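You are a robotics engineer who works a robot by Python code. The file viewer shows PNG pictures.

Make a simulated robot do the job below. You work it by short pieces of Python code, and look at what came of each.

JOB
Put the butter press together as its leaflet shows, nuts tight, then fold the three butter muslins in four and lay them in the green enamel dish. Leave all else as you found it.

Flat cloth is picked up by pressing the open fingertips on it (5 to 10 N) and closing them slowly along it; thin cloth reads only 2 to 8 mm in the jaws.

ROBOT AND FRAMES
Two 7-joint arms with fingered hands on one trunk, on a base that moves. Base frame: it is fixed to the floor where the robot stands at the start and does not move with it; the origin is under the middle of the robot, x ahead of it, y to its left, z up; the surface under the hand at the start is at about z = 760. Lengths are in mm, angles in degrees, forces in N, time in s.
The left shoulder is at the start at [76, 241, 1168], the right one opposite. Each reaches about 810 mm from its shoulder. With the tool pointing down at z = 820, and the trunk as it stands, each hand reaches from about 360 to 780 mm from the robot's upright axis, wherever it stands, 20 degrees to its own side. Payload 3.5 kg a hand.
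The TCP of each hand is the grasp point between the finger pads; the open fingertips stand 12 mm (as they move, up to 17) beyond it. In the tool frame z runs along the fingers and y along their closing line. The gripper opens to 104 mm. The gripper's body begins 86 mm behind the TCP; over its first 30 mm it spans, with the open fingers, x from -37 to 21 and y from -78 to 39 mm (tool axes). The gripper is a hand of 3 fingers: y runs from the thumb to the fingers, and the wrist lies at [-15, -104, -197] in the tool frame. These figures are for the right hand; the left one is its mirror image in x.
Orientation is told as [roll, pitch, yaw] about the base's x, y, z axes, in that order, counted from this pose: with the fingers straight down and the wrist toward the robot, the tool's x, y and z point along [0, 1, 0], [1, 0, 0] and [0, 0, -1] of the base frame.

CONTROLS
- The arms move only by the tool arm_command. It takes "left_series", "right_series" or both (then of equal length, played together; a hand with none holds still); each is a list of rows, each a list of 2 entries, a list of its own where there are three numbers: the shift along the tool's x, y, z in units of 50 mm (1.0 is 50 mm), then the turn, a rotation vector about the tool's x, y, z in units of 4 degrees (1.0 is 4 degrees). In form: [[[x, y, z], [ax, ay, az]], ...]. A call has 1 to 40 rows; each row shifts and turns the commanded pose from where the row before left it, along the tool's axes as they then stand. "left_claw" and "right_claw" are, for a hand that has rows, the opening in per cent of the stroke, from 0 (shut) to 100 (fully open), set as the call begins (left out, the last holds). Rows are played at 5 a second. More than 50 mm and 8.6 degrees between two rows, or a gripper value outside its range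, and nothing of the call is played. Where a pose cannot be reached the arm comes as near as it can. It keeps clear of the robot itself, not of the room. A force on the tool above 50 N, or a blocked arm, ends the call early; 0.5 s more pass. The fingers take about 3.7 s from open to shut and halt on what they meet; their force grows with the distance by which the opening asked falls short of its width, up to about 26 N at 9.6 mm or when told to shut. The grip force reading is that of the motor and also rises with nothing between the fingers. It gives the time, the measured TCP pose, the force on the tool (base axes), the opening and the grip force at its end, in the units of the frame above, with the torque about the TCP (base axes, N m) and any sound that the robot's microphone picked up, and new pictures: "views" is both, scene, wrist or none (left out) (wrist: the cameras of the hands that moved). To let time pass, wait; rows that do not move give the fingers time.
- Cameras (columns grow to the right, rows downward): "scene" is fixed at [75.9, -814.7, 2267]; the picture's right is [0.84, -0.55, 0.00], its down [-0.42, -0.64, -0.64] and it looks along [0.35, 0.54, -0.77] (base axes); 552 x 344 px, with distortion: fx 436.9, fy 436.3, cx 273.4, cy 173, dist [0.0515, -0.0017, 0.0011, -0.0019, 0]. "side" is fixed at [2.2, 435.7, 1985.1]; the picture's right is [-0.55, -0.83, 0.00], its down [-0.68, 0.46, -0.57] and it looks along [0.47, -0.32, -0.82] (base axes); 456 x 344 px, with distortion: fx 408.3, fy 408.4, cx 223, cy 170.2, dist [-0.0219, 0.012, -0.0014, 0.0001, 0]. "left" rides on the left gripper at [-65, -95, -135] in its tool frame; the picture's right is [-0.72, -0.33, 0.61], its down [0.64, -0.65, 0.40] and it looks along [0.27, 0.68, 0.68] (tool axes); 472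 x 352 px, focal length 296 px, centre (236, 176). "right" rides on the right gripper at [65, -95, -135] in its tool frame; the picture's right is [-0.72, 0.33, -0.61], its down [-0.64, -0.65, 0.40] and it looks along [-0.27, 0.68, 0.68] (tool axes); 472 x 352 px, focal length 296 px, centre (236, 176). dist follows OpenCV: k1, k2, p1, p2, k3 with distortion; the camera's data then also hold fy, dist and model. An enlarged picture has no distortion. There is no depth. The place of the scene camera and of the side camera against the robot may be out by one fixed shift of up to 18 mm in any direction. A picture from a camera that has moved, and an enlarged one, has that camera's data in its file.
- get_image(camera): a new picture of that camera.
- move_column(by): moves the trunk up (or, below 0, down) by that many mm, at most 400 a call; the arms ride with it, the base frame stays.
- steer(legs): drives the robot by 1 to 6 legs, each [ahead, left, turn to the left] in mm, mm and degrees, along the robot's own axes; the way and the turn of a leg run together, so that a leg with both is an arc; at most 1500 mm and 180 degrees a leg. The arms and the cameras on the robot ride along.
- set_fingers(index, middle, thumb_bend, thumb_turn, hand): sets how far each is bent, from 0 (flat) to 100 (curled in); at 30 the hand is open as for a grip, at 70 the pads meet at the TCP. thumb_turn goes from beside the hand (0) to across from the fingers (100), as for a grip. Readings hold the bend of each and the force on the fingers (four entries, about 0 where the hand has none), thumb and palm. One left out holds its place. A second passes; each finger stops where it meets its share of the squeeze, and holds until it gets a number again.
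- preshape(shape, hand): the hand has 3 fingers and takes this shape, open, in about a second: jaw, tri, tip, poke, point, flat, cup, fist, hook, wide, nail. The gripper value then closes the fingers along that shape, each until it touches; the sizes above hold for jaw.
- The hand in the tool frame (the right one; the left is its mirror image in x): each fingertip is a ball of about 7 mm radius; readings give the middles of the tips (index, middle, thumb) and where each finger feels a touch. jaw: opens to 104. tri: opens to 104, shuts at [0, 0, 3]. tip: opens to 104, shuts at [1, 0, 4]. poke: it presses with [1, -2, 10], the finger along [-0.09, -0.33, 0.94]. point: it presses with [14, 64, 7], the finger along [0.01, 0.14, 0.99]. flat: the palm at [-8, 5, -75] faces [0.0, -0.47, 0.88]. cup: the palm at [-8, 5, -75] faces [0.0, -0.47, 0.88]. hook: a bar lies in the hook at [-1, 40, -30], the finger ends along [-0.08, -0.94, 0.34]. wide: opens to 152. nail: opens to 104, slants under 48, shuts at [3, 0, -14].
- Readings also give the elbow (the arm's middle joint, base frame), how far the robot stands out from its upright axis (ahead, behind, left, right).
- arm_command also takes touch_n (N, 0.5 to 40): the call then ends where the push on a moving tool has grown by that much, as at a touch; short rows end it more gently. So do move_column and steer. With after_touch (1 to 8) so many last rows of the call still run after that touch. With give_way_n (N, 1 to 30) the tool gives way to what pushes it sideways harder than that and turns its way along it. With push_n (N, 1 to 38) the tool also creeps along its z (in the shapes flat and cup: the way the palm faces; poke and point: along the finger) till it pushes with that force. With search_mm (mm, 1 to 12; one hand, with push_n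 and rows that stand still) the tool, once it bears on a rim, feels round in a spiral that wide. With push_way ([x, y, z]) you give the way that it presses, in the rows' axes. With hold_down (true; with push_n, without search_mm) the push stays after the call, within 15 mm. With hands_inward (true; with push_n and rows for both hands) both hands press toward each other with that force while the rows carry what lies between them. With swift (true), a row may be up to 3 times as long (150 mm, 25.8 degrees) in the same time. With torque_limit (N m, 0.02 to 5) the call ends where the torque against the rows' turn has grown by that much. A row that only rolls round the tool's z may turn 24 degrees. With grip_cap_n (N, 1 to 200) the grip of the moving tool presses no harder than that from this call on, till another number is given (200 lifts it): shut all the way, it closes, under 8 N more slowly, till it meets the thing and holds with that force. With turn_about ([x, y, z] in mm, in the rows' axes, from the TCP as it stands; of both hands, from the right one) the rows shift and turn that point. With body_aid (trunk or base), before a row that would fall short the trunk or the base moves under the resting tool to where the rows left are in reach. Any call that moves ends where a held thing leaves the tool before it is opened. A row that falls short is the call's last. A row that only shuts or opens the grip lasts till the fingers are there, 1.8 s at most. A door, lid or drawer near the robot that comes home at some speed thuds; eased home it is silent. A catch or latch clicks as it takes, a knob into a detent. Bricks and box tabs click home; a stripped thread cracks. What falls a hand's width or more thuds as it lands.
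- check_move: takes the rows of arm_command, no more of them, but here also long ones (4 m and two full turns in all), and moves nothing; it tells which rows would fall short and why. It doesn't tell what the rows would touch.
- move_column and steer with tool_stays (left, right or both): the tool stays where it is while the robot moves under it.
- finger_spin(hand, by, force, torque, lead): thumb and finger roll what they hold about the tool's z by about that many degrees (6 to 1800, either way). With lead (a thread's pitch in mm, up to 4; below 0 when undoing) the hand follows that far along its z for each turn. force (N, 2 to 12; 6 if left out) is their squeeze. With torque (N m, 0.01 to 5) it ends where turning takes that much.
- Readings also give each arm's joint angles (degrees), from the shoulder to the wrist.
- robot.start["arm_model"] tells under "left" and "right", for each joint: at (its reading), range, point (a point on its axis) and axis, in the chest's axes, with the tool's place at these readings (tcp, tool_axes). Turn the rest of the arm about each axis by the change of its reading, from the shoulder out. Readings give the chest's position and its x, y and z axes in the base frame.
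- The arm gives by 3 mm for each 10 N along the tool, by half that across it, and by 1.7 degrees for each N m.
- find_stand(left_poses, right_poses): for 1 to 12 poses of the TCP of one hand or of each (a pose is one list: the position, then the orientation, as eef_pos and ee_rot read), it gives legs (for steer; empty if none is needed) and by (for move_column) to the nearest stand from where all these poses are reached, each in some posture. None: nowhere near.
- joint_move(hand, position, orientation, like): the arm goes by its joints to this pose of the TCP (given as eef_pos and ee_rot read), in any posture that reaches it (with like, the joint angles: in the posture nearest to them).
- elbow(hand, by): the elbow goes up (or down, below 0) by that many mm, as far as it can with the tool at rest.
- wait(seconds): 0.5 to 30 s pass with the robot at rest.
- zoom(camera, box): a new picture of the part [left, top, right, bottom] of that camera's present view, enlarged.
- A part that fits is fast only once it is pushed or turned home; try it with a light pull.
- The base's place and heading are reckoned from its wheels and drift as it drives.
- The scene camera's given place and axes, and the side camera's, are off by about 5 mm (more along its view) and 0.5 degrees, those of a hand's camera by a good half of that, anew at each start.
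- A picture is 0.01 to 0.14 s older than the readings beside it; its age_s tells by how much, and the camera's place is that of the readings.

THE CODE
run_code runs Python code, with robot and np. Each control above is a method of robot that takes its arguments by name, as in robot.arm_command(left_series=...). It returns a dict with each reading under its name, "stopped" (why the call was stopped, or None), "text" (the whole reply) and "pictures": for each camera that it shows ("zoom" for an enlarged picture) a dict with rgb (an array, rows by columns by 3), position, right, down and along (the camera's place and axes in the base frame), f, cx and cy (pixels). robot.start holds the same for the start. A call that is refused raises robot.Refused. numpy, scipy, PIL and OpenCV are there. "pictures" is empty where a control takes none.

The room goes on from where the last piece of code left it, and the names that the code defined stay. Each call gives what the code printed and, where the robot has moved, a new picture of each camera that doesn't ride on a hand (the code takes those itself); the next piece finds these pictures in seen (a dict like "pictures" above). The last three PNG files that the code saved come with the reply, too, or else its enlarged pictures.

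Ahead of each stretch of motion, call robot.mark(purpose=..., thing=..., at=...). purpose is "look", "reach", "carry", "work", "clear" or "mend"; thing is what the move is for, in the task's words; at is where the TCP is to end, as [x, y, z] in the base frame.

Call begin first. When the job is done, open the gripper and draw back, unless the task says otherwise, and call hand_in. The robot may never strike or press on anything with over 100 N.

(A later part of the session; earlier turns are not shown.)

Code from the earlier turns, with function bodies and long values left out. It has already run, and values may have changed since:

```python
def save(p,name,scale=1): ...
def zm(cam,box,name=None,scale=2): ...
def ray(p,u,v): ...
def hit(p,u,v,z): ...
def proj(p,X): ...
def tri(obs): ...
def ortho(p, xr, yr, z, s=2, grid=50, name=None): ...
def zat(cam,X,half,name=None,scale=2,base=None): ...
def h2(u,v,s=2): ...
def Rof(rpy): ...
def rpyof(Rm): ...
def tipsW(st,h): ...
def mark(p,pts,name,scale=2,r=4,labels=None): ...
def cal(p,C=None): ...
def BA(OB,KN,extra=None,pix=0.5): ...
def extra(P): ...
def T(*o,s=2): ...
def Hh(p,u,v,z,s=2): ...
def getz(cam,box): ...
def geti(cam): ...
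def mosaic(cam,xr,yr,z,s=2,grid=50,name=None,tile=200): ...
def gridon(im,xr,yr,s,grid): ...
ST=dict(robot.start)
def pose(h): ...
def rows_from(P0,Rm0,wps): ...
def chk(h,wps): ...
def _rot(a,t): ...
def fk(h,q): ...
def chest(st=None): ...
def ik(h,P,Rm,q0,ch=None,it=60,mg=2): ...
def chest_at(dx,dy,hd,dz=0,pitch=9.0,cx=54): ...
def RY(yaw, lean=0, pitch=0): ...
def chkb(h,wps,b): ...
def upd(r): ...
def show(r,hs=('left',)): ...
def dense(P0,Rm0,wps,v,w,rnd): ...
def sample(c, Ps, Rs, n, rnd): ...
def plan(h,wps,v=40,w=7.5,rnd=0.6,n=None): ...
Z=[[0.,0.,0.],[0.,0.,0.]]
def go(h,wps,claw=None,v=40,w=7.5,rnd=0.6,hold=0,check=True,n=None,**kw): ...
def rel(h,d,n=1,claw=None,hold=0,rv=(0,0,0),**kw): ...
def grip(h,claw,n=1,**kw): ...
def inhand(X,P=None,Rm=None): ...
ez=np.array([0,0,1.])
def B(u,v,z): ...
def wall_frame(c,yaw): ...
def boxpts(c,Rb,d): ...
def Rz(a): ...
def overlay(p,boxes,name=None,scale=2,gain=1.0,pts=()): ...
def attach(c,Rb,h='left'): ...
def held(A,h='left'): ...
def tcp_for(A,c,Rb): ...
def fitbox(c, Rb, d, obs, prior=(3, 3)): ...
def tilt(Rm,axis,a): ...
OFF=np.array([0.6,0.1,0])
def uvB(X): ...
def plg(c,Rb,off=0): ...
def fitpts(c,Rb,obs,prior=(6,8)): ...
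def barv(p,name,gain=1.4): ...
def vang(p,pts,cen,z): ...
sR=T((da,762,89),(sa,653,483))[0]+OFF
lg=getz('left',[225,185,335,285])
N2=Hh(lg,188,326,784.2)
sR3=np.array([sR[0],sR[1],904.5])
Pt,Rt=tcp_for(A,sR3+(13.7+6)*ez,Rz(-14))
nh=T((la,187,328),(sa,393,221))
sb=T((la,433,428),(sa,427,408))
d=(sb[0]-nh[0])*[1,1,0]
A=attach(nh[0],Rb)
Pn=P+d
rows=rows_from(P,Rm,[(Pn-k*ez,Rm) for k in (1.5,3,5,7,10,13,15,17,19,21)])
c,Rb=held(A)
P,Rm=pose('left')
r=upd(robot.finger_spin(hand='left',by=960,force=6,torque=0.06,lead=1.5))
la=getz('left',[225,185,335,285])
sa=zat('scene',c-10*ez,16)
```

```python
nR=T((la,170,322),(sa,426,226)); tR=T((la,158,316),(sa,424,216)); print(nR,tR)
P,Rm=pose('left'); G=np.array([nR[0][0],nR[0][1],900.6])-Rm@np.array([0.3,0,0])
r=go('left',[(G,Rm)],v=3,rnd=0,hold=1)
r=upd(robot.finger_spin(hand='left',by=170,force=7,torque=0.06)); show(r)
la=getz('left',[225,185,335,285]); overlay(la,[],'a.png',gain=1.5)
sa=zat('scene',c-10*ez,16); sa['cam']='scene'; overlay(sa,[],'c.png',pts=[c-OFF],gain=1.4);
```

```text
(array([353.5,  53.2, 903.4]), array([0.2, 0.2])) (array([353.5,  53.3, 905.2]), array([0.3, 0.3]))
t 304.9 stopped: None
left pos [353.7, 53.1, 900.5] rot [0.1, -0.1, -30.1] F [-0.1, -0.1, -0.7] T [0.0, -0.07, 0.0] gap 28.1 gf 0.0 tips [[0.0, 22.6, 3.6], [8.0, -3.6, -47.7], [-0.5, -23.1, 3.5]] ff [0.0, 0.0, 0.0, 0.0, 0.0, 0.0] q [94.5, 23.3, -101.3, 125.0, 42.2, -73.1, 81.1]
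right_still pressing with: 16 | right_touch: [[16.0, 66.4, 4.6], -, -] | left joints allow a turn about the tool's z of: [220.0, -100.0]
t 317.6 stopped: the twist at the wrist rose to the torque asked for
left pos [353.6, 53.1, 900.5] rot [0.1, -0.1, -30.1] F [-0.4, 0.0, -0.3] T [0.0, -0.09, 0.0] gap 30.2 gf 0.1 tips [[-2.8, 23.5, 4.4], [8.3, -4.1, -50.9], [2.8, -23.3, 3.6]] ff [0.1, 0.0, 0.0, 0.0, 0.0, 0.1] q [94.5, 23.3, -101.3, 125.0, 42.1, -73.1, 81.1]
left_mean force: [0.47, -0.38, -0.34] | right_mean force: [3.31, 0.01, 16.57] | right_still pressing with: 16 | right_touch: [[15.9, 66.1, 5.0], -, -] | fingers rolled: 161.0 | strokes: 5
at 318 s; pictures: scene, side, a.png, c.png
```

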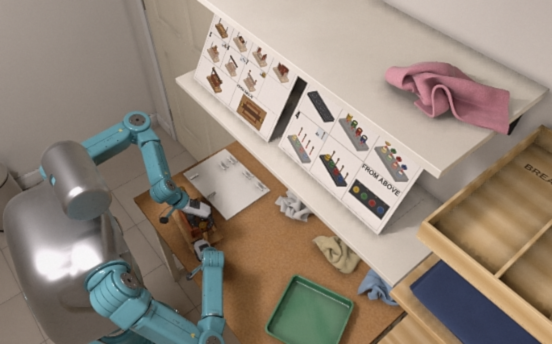

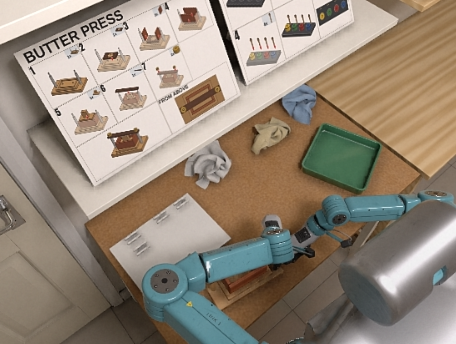

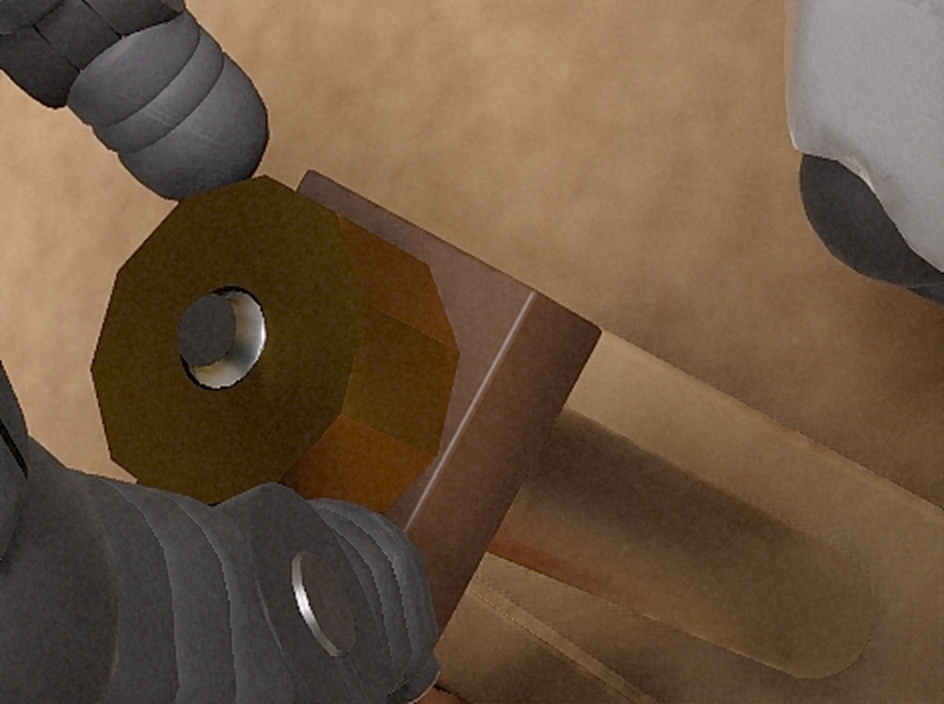

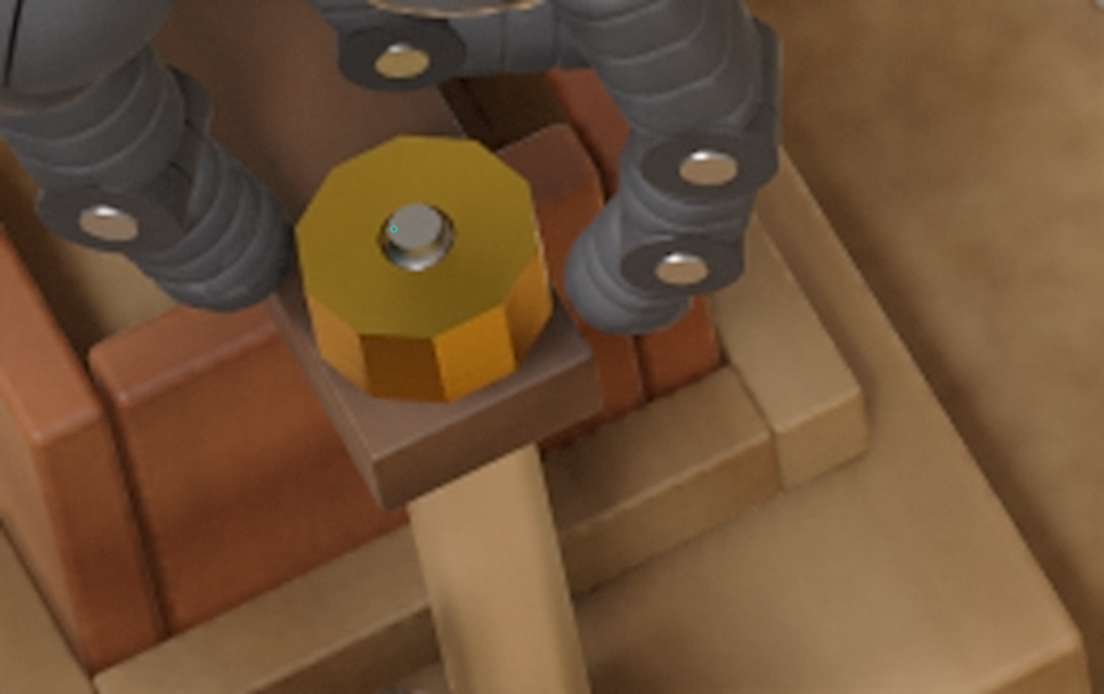

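```python
nR=T((la,223,337),(sa,417,237))[0]; nz=Hh(la,223,337,902.4); print(nR,nz)
va=vang(la,[(264,175),(179,202),(118,271),(91,370),(109,462),(344,414)],nz,902.4); print(va)
fl=np.mean(va)+18; cands=[fl-36*k for k in range(0,4)]; y0=min(cands,key=lambda a:abs(a+22))+3; print(y0)
R8=RY(y0); G=np.array([nz[0],nz[1],900.6])-R8@np.array([0.0,-0.3,0])
r=go('left',[(G,R8)],claw=33,v=3,w=4,rnd=0,hold=1)
r=grip('left',0,n=8,grip_cap_n=200); T0=ST['left_ft_torque'][2]
rows=[[[0,0,0],[0,0,0.5]]]*22+[Z]*2
r=upd(robot.arm_command(left_series=rows,torque_limit=0.36,turn_about=[0,-0.3,0])); show(r); print('T0',T0)
la3=getz('left',[225,185,335,285]); overlay(la3,[],'a.png',gain=1.4); print(ST['right_ft_force'])
sa=zat('scene',c-10*ez,16); sa['cam']='scene'; overlay(sa,[],'c.png',pts=[c-OFF],gain=1.4);
```

```text
[352.2  53.1 902.6] [352.3  53.1 902.4]
[34.9  0.5 34.6 35.1 34.3 34.3]
-22.049999999999997
t 318.7 stopped: None
left pos [352.7, 52.7, 900.9] rot [-0.2, -0.2, -21.8] F [0.2, 0.3, -0.3] T [-0.03, -0.01, -0.03] gap 31.7 gf 0.1 tips [[-0.5, 24.4, 3.7], [9.6, -4.1, -47.0], [0.3, -24.7, 3.4]] ff [0.0, 0.0, 0.0, 0.0, 0.0, 0.0] q [93.1, 20.9, -100.1, 125.0, 41.1, -80.5, 89.1]
right_still pressing with: 16 | right_touch: [[15.4, 65.0, 5.3], -, -] | left joints allow a turn about the tool's z of: [230.0, -100.0]
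t 321.4 stopped: None
left pos [352.4, 52.3, 900.5] rot [-0.2, -0.2, -21.8] F [-0.7, -2.2, -0.4] T [0.03, -0.05, -0.03] gap 20.3 gf 18.4 tips [[0.0, 17.4, 3.5], [9.1, -2.2, -59.2], [-0.7, -19.3, 2.6]] ff [12.4, 0.0, 0.0, 0.0, 11.1, 0.0] q [93.1, 20.8, -100.2, 125.1, 41.0, -80.5, 89.1]
left_mean force: [-0.14, -1.11, -0.34] | left_touch: [[0.7, 12.9, 4.6], -, [0.4, -13.4, 3.6]] | right_mean force: [0.51, 1.12, 15.81] | right_still pressing with: 16 | right_touch: [[16.3, 65.6, 4.4], -, -] | left joints allow a turn about the tool's z of: [230.0, -100.0]
t 328.0 stopped: None
left pos [352.1, 52.3, 900.4] rot [-0.1, -0.2, -65.4] F [-3.1, -2.6, -0.1] T [0.02, -0.09, 0.27] gap 19.4 gf 26.5 tips [[0.0, 17.4, 3.5], [9.1, -2.2, -59.2], [-0.1, -18.9, 1.7]] ff [26.9, 0.1, 0.0, 0.0, 26.2, 0.1] q [100.8, 29.3, -106.9, 118.6, 62.1, -42.6, 36.2]
left_mean force: [-2.96, -2.69, 0.1] | left_touch: [[-0.2, 12.7, 3.4], -, [1.0, -13.7, 2.1]] | right_mean force: [1.73, 3.56, 15.86] | right_still pressing with: 16 | right_touch: [[16.2, 65.0, 5.3], -, -] | left joints allow a turn about the tool's z of: [190.0, -140.0]
T0 -0.03
[1.7, 3.4, 15.7]
at 328 s; pictures: scene, side, a.png, c.png
```

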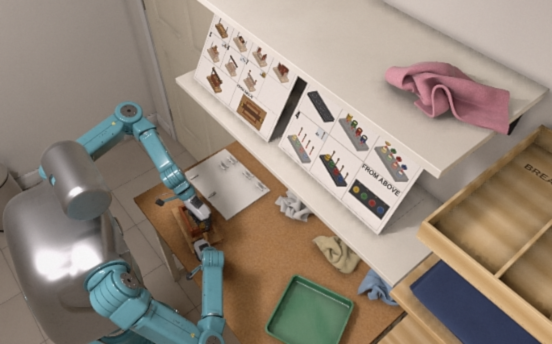

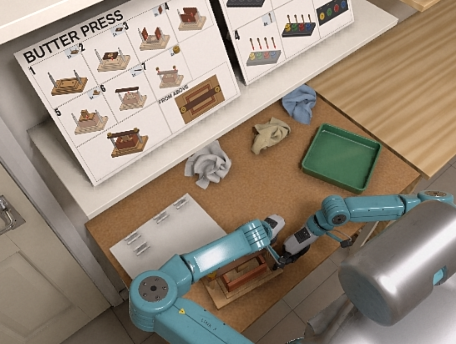

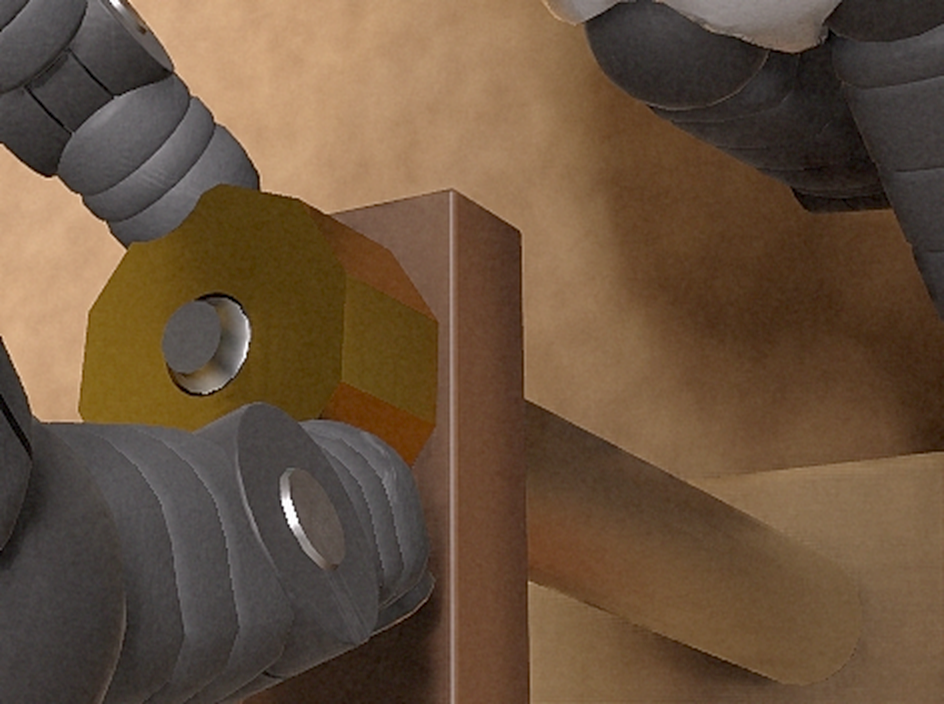

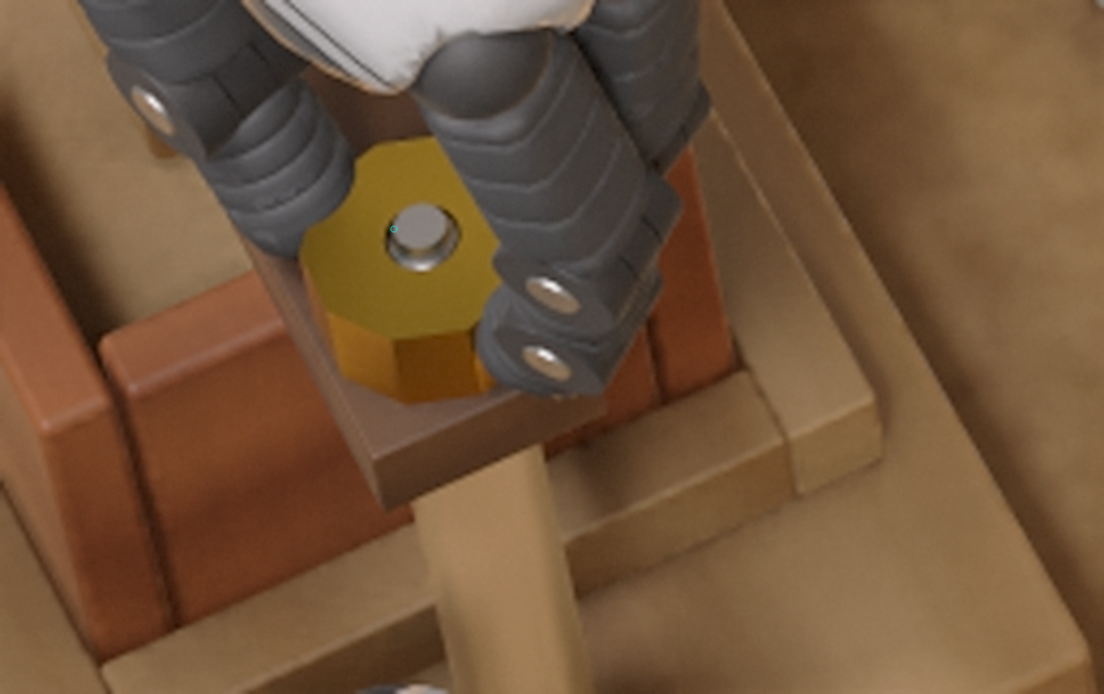

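```python
print(vang(la3,[(298,198),(346,271),(342,381),(217,183),(90,311),(78,410)],Hh(la3,208,344,902.4),902.4))
rows=[[[0,0,0],[0,0,0.375]]]*6+[Z]*2
r=upd(robot.arm_command(left_series=rows,torque_limit=0.13,turn_about=[0,-0.3,0])); show(r)
la3=getz('left',[225,185,335,285]); overlay(la3,[],'a.png',gain=1.4); print(ST['right_ft_force'])
```

```text
[12.7 13.  12.1 13.9 11.9 12. ]
t 330.1 stopped: None
left pos [351.8, 52.0, 900.5] rot [-0.1, -0.4, -74.4] F [-2.3, -2.7, 0.0] T [-0.04, -0.09, 0.32] gap 19.4 gf 26.4 tips [[0.0, 17.4, 3.5], [9.1, -2.2, -59.2], [-0.1, -18.9, 1.7]] ff [28.3, 0.1, 0.0, 0.1, 26.3, 0.0] q [102.3, 29.1, -108.5, 115.5, 73.4, -37.4, 19.3]
left_mean force: [-2.09, -2.35, -0.15] | left_touch: [[-0.2, 12.7, 3.7], -, [1.3, -14.2, 2.3]] | right_mean force: [0.97, 3.7, 15.68] | right_still pressing with: 16 | right_touch: [[16.5, 65.3, 5.1], -, -] | left joints allow a turn about the tool's z of: [180.0, -150.0]
[1.0, 3.8, 15.8]
at 330 s; pictures: scene, side, a.png
```

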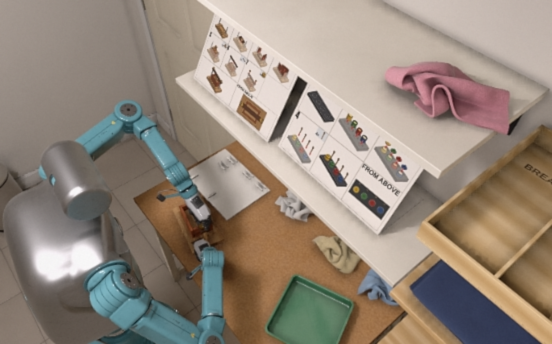

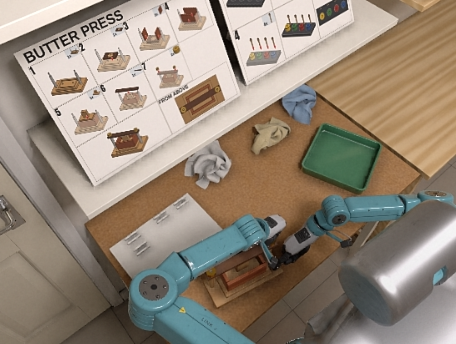

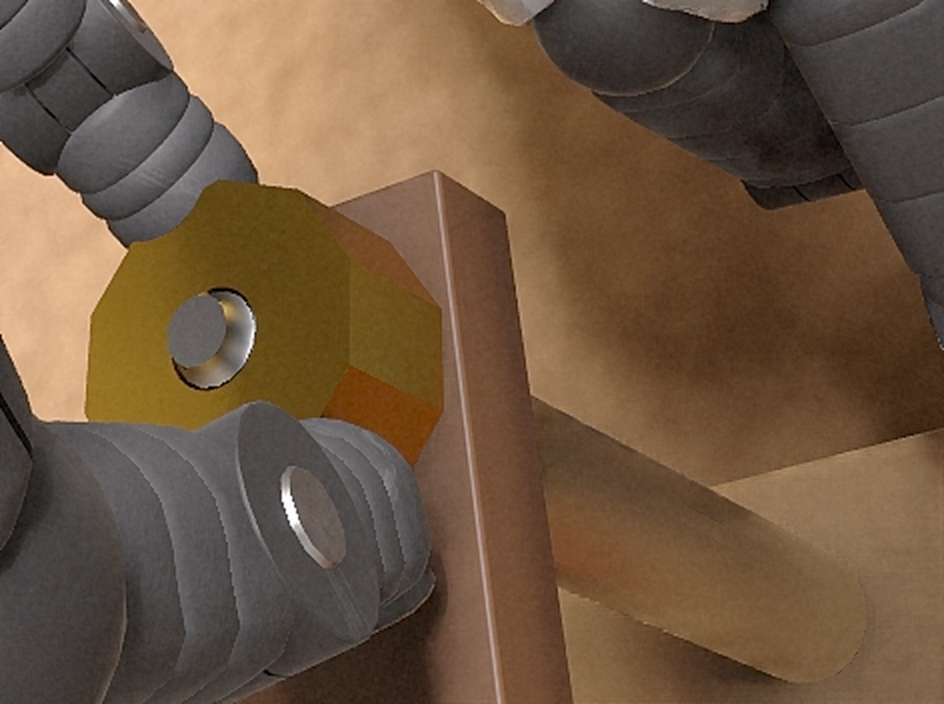

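```python
def barang(p,a,b): d=Hh(p,*a,888.6)-Hh(p,*b,888.6); return np.degrees(np.arctan2(d[0],-d[1]))
print(vang(la3,[(295,188),(350,259),(350,367),(214,180),(92,316),(85,410)],Hh(la3,213,338,902.4),902.4),barang(la3,(437,174),(499,700)))
rows=[[[0,0,0],[0,0,0.375]]]*6+[Z]*2
r=upd(robot.arm_command(left_series=rows,torque_limit=0.1,turn_about=[0,-0.3,0])); show(r)
la3=getz('left',[225,185,335,285]); overlay(la3,[],'a.png',gain=1.4); print(ST['right_ft_force'])
```

```text
[7.8 6.1 5.6 8.4 6.9 5.5] -5.714957179702828
t 333.6 stopped: None
left pos [352.3, 51.7, 900.7] rot [0.0, -0.5, -83.5] F [-2.1, -4.8, -0.5] T [0.01, -0.13, 0.39] gap 20.0 gf 25.8 tips [[-1.2, 17.0, 3.8], [9.1, -2.2, -59.2], [-0.1, -18.9, 1.7]] ff [28.9, 0.1, 0.0, 0.1, 25.0, 0.1] q [102.0, 28.8, -108.0, 111.8, 86.8, -36.2, -0.7]
left_mean force: [-2.05, -3.81, -0.43] | left_touch: [[-1.3, 14.1, 3.6], -, [0.3, -14.6, 1.8]] | right_mean force: [0.49, 4.5, 15.11] | right_still pressing with: 16 | right_touch: [[15.6, 66.5, 3.9], -, -] | left joints allow a turn about the tool's z of: [170.0, 0.0]
[0.4, 5.2, 14.9]
at 334 s; pictures: scene, side, a.png
```

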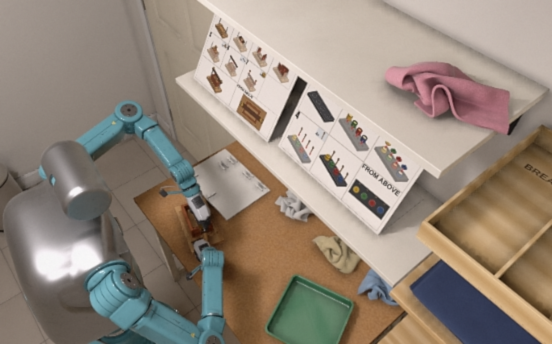

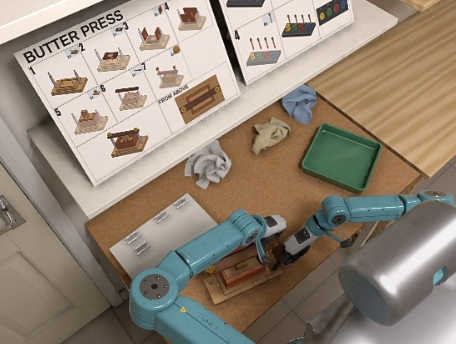

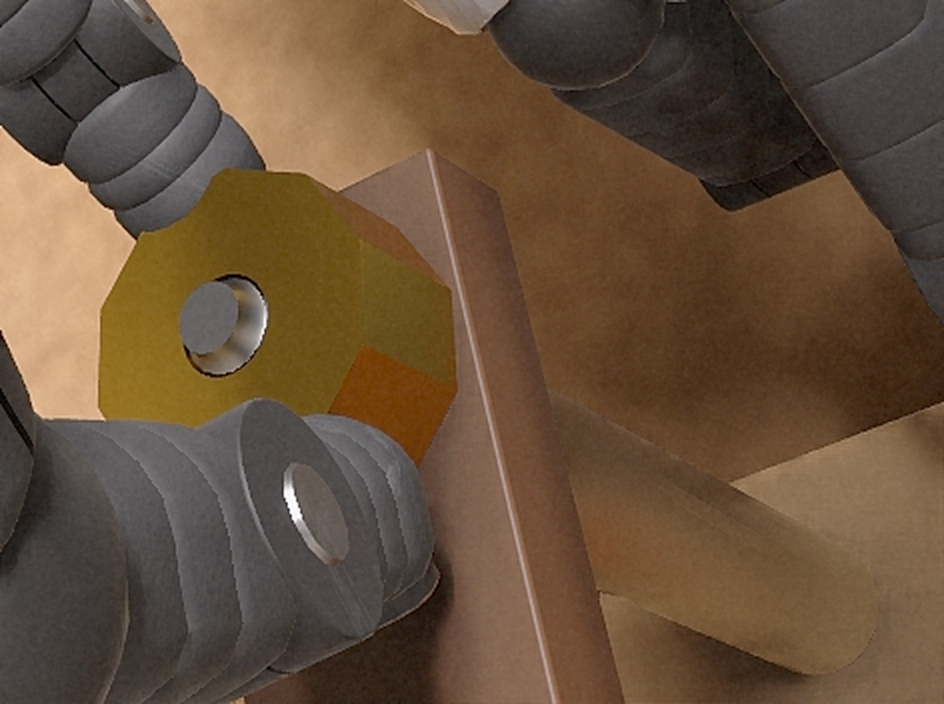

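```python
P,Rm=pose('left')
robot.mark(purpose='clear',thing='second nut of the butter press',at=(P+35*ez).tolist())
r=grip('left',40)
r=go('left',[(P+38*ez+[4,4,0],Rm)],v=20,rnd=.3)
g1=zat('side',[765,10,780],40,'a.png'); g2=zat('side',[760,-240,780],36,'b.png'); g3=zat('side',[800,-470,780],34,'c.png')
for p in(g1,g2,g3): p['cam']='side'
```

```text
t 335.5 stopped: None
left pos [352.4, 51.9, 900.3] rot [0.0, -0.5, -83.4] F [-0.7, -0.6, -0.1] T [0.09, -0.08, 0.02] gap 43.4 gf 0.0 tips [[-0.2, 27.9, 3.7], [8.4, -4.4, -47.9], [0.2, -29.3, 3.5]] ff [0.0, 0.0, 0.0, 0.1, 0.1, 0.0] q [101.9, 28.7, -108.0, 111.7, 86.7, -36.2, -0.7]
left_mean force: [-0.49, -1.45, -0.58] | right_mean force: [0.63, 4.27, 15.6] | right_still pressing with: 16 | right_touch: [[17.0, 65.2, 4.7], -, -] | left joints allow a turn about the tool's z of: [170.0, -160.0]
t 336.7 stopped: None
left pos [356.3, 56.4, 939.5] rot [-0.3, -0.2, -83.9] F [0.1, -0.4, -0.7] T [0.01, 0.04, -0.04] gap 43.0 gf 0.1 tips [[-0.2, 27.9, 3.7], [9.0, -3.1, -47.3], [0.2, -29.3, 3.5]] ff [0.1, 0.0, 0.0, 0.1, 0.0, 0.0] q [105.2, 30.3, -104.0, 112.1, 94.2, -40.8, -4.5]
right_still pressing with: 16 | right_touch: [[15.5, 64.8, 4.3], -, -] | left joints allow a turn about the tool's z of: [170.0, -160.0]
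at 337 s; pictures: scene, side, a.png, b.png, c.png
```

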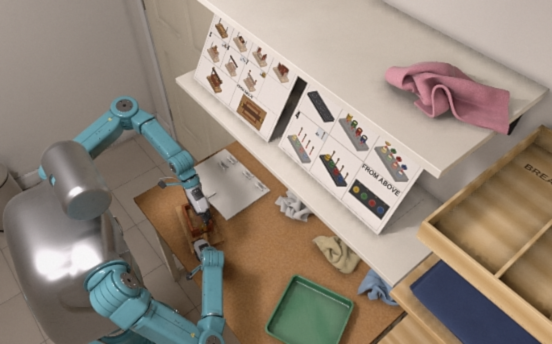

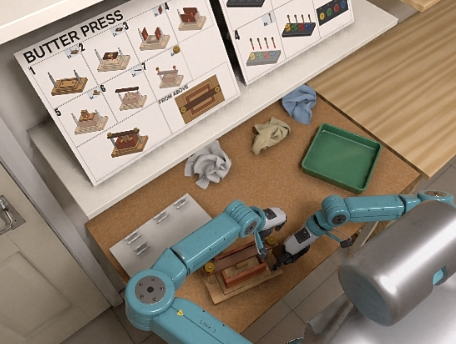

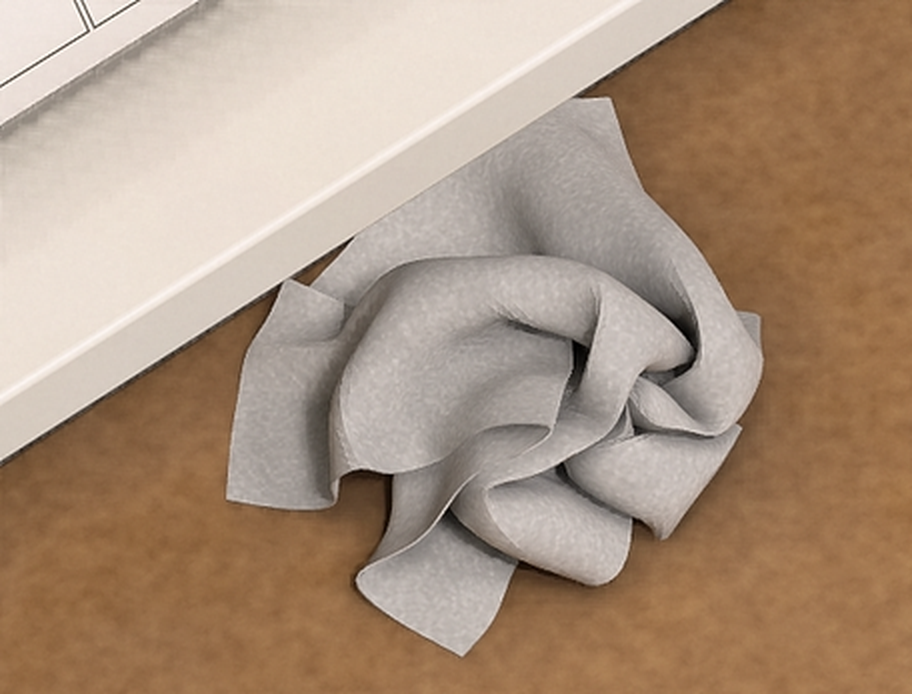

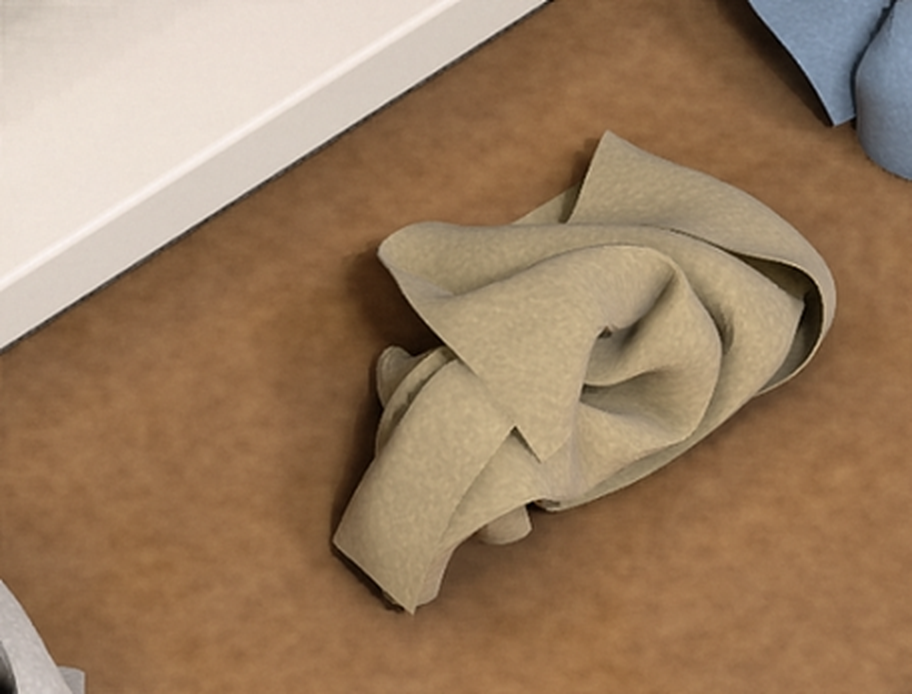

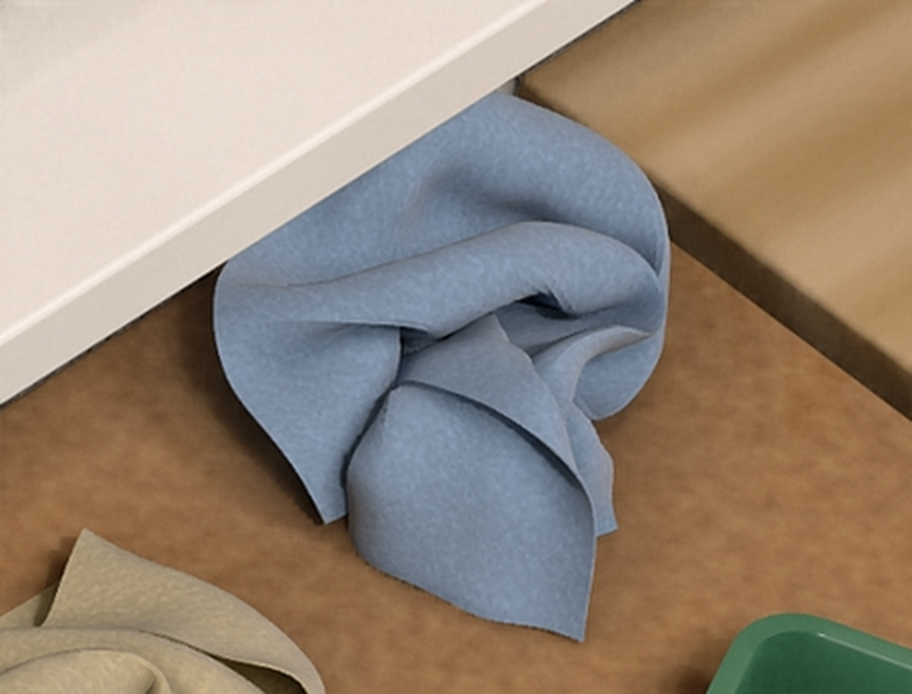

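```python
print(ST['left_eef_pos'], ST['right_eef_pos'], ST['robot x, y, heading'])
a=ortho(cal(g1),(660,860),(-110,130),762,4,20,'a.png')
sg=zat('scene',[735,0,775],36); sg['cam']='scene'; ortho(cal(sg),(660,860),(-110,130),762,4,20,'b.png')
dd=zat('side',[520,-400,790],52,'c.png'); dd['cam']='side'
for lp,rp in [([700,66,770,0,0,0],[748,-60,770,0,0,10]),([700,66,770,0,0,15],[748,-60,770,0,0,0])]:
    print(robot.find_stand(left_poses=[lp],right_poses=[rp])['text'])
print(robot.find_stand(right_poses=[[748,-60,770,0,0,10]])['text'])
print(robot.find_stand(right_poses=[[740,-430,770,0,0,0]])['text'])
```

```text
[356.3, 56.4, 939.5] [310.4, -5.8, 782.4] [-55.8, 61.2, 0.1]
legs: [[150.0, 0.0, 0.0]]
by: -100.0
legs: [[150.0, 0.0, 0.0]]
by: -100.0
legs: [[150.0, 0.0, 0.0]]
by: -100.0
legs: [[150.0, -150.0, 0.0]]
by: -100.0
at 337 s; pictures: scene, side, a.png, b.png, c.png
```

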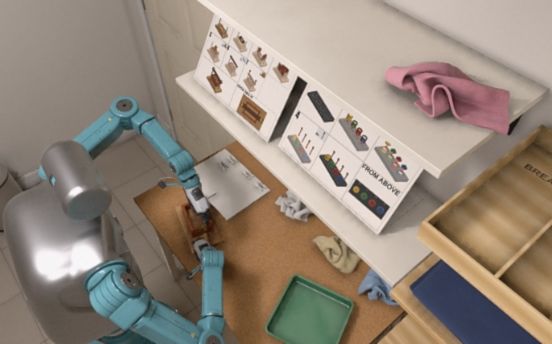

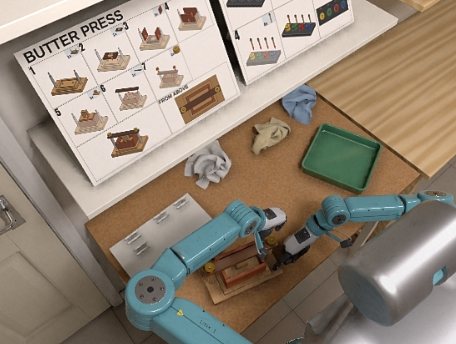

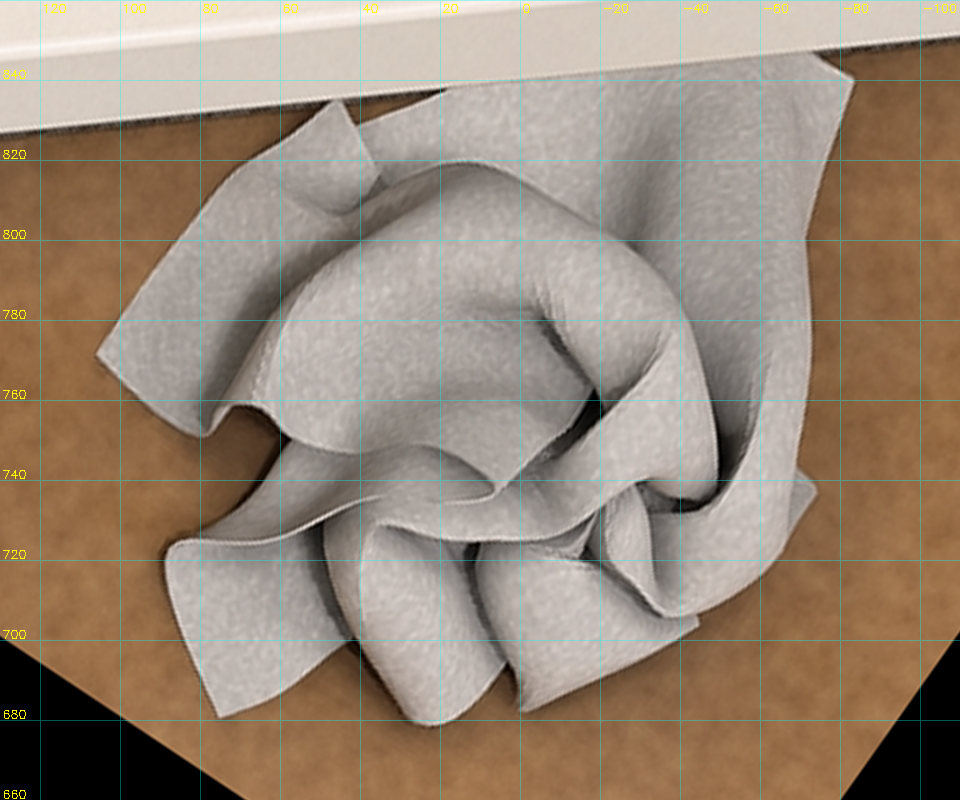

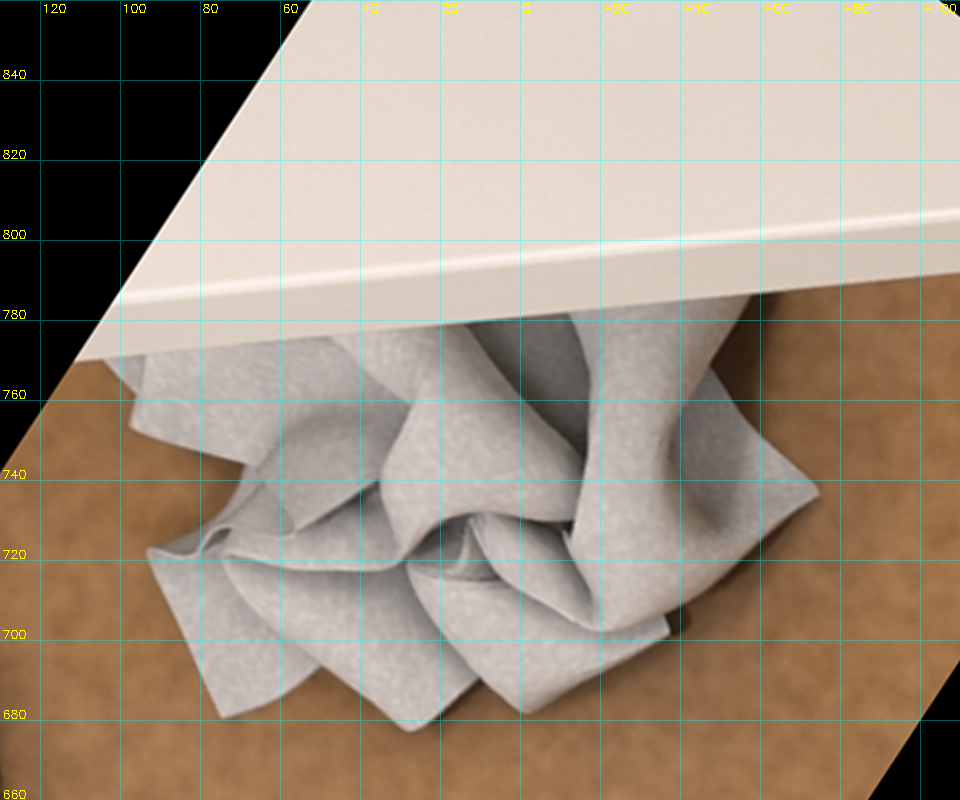

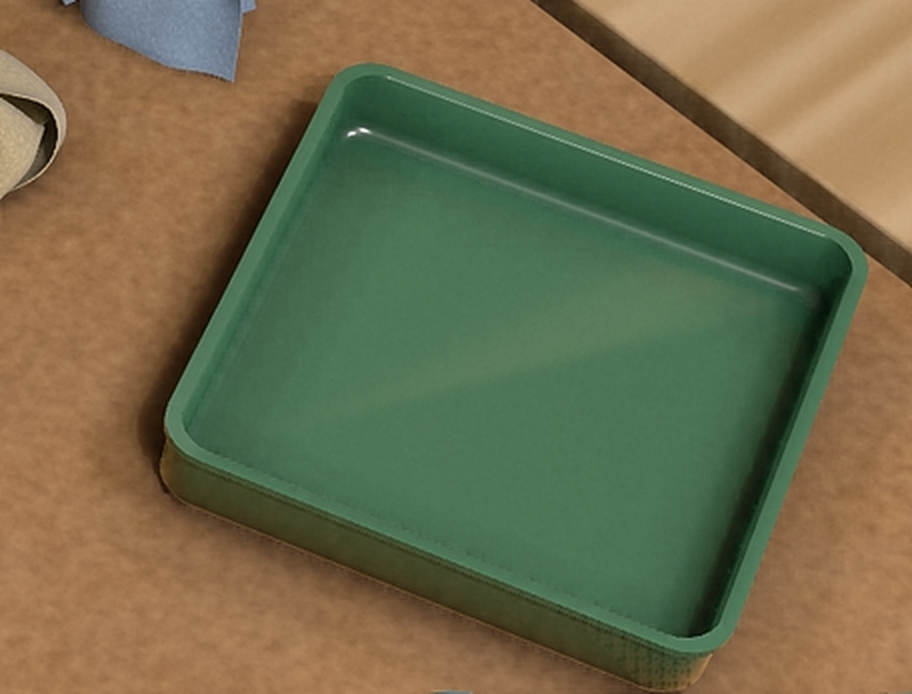

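```python
a=getz('scene',[20,190,260,344]); overlay(a,[],'a.png',gain=1.3)
b=geti('left'); overlay(b,[],'b.png',gain=1.3)
c_=getz('side',[270,200,456,344]); overlay(c_,[],'c.png',gain=1.3)
print(ST['stands out'],ST['chest position'],ST['trunk travel left (down, up)'])
```

```text
[460.0, 240.0, 430.0, 500.0] [-2.7, 58.5, 1173.7] [-268.0, 486.0]
at 337 s; pictures: a.png, b.png, c.png
```

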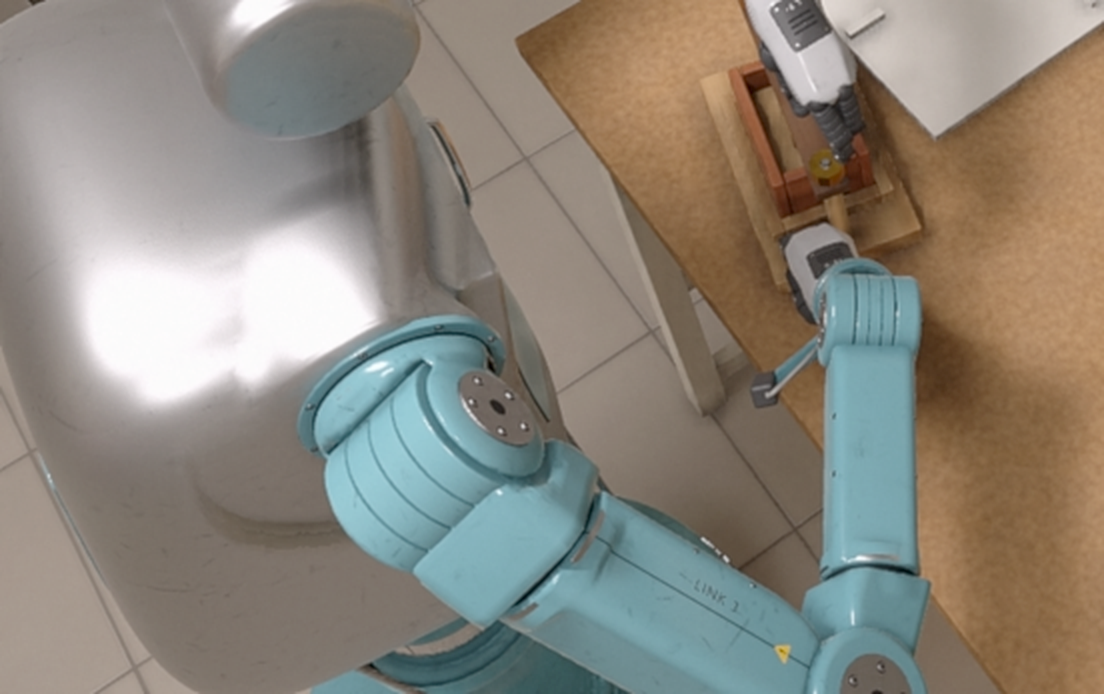

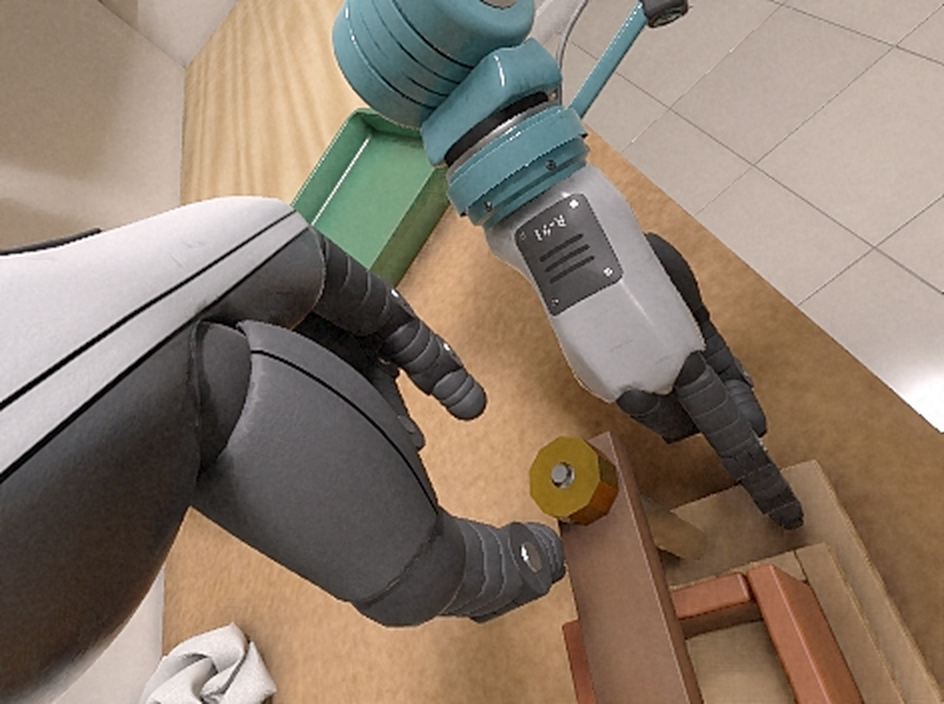

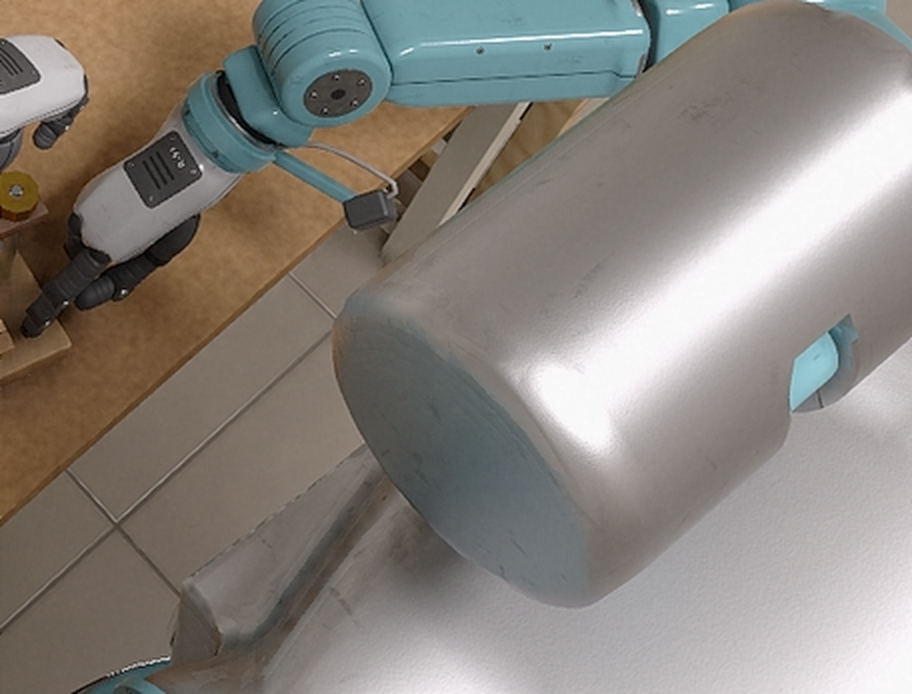

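```python
rx,ry=ST['robot x, y, heading'][:2]; ry=58.5
for z in (1200,1150,1100,1050):
    A_=Hh(a,497,272,z); B_=Hh(c_,186,582,z); print(z,A_-[rx,ry,0],B_-[rx,ry,0])
for z in (1000,900,800,700): print('lower edge',z,Hh(a,563,425,z)-[rx,ry,0],Hh(a,540,350,z)-[rx,ry,0])
sd=getz('scene',[255,265,365,344]); save(sd,'a.png',2)
```

```text
1200 [ 147.8 -156.3 1200. ] [ 145.5  144.6 1200. ]
1150 [ 148.  -122.7 1150. ] [ 150.6  129.4 1150. ]
1100 [ 148.2  -89.1 1100. ] [ 155.7  114.3 1100. ]
1050 [ 148.3  -55.5 1050. ] [ 160.8   99.1 1050. ]
lower edge 1000 [ 141.5 -157.9 1000. ] [ 150.3  -96.6 1000. ]
lower edge 900 [ 141.3 -101.5  900. ] [150.8 -35.3 900. ]
lower edge 800 [141.1 -45.1 800. ] [151.2  26.  800. ]
lower edge 700 [140.8  11.3 700. ] [151.7  87.3 700. ]
at 337 s; pictures: a.png
```

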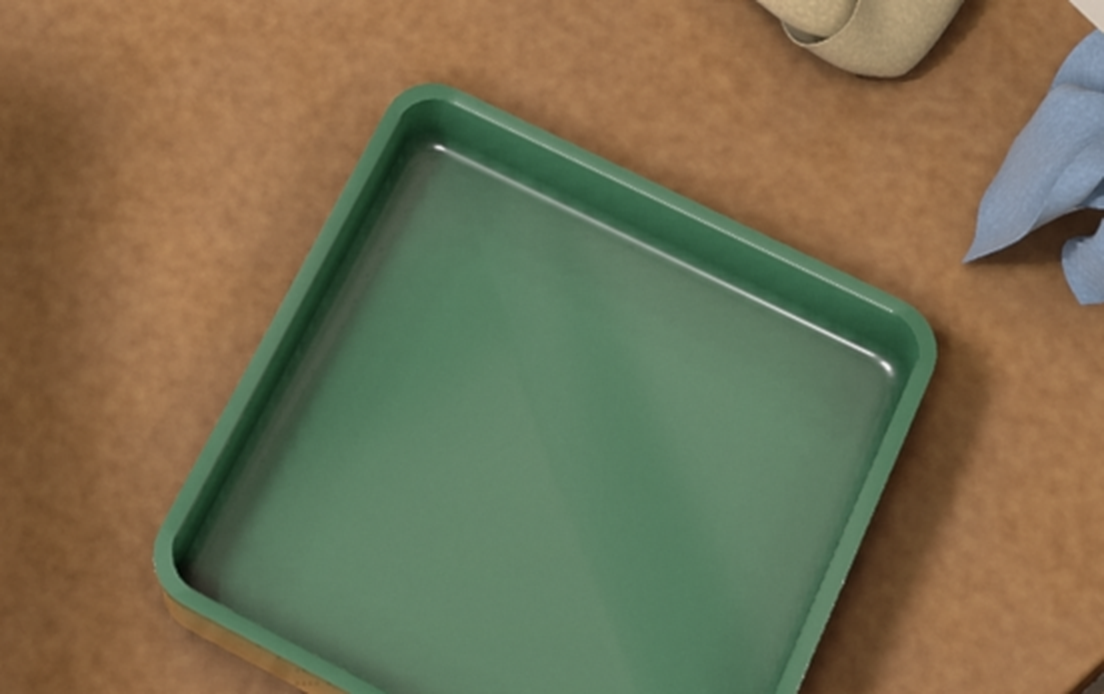

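```python
def line2(p,a,b,z): A_,B_=Hh(p,*a,z)[:2],Hh(p,*b,z)[:2]; d=(B_-A_)/np.linalg.norm(B_-A_); return A_,d
for z in (790,800,805,810):
    # inner rim edges: left(near-left), far(far-left), right
    out=[]
    for nm,e1,e2 in (('left',((200,447),(670,630)),((405,118),(180,535))),('far',((343,95),(190,405)),((460,107),(890,308))),('right',((390,79),(825,237)),((915,365),(790,670)))):
        A1,d1=line2(dd,*e1,z); A2,d2=line2(sd,*e2,z); out.append((nm,round(float(np.cross(np.r_[d1,0],np.r_[A2-A1,0])[2]),1),round(float(np.degrees(np.arctan2(d1[1],d1[0]))),1)))
    print(z,out)
ortho(cal(dd),(330,700),(-600,-220),800,2.4,50,'a.png');
```

```text
790 [('left', -8.7, -150.4), ('far', -5.4, 119.2), ('right', -10.8, -151.0)]
800 [('left', 0.4, -150.4), ('far', -1.9, 119.2), ('right', -1.3, -151.0)]
805 [('left', 4.9, -150.4), ('far', -0.1, 119.2), ('right', 3.4, -151.0)]
810 [('left', 9.5, -150.4), ('far', 1.6, 119.2), ('right', 8.2, -151.0)]
at 337 s; pictures: a.png
```

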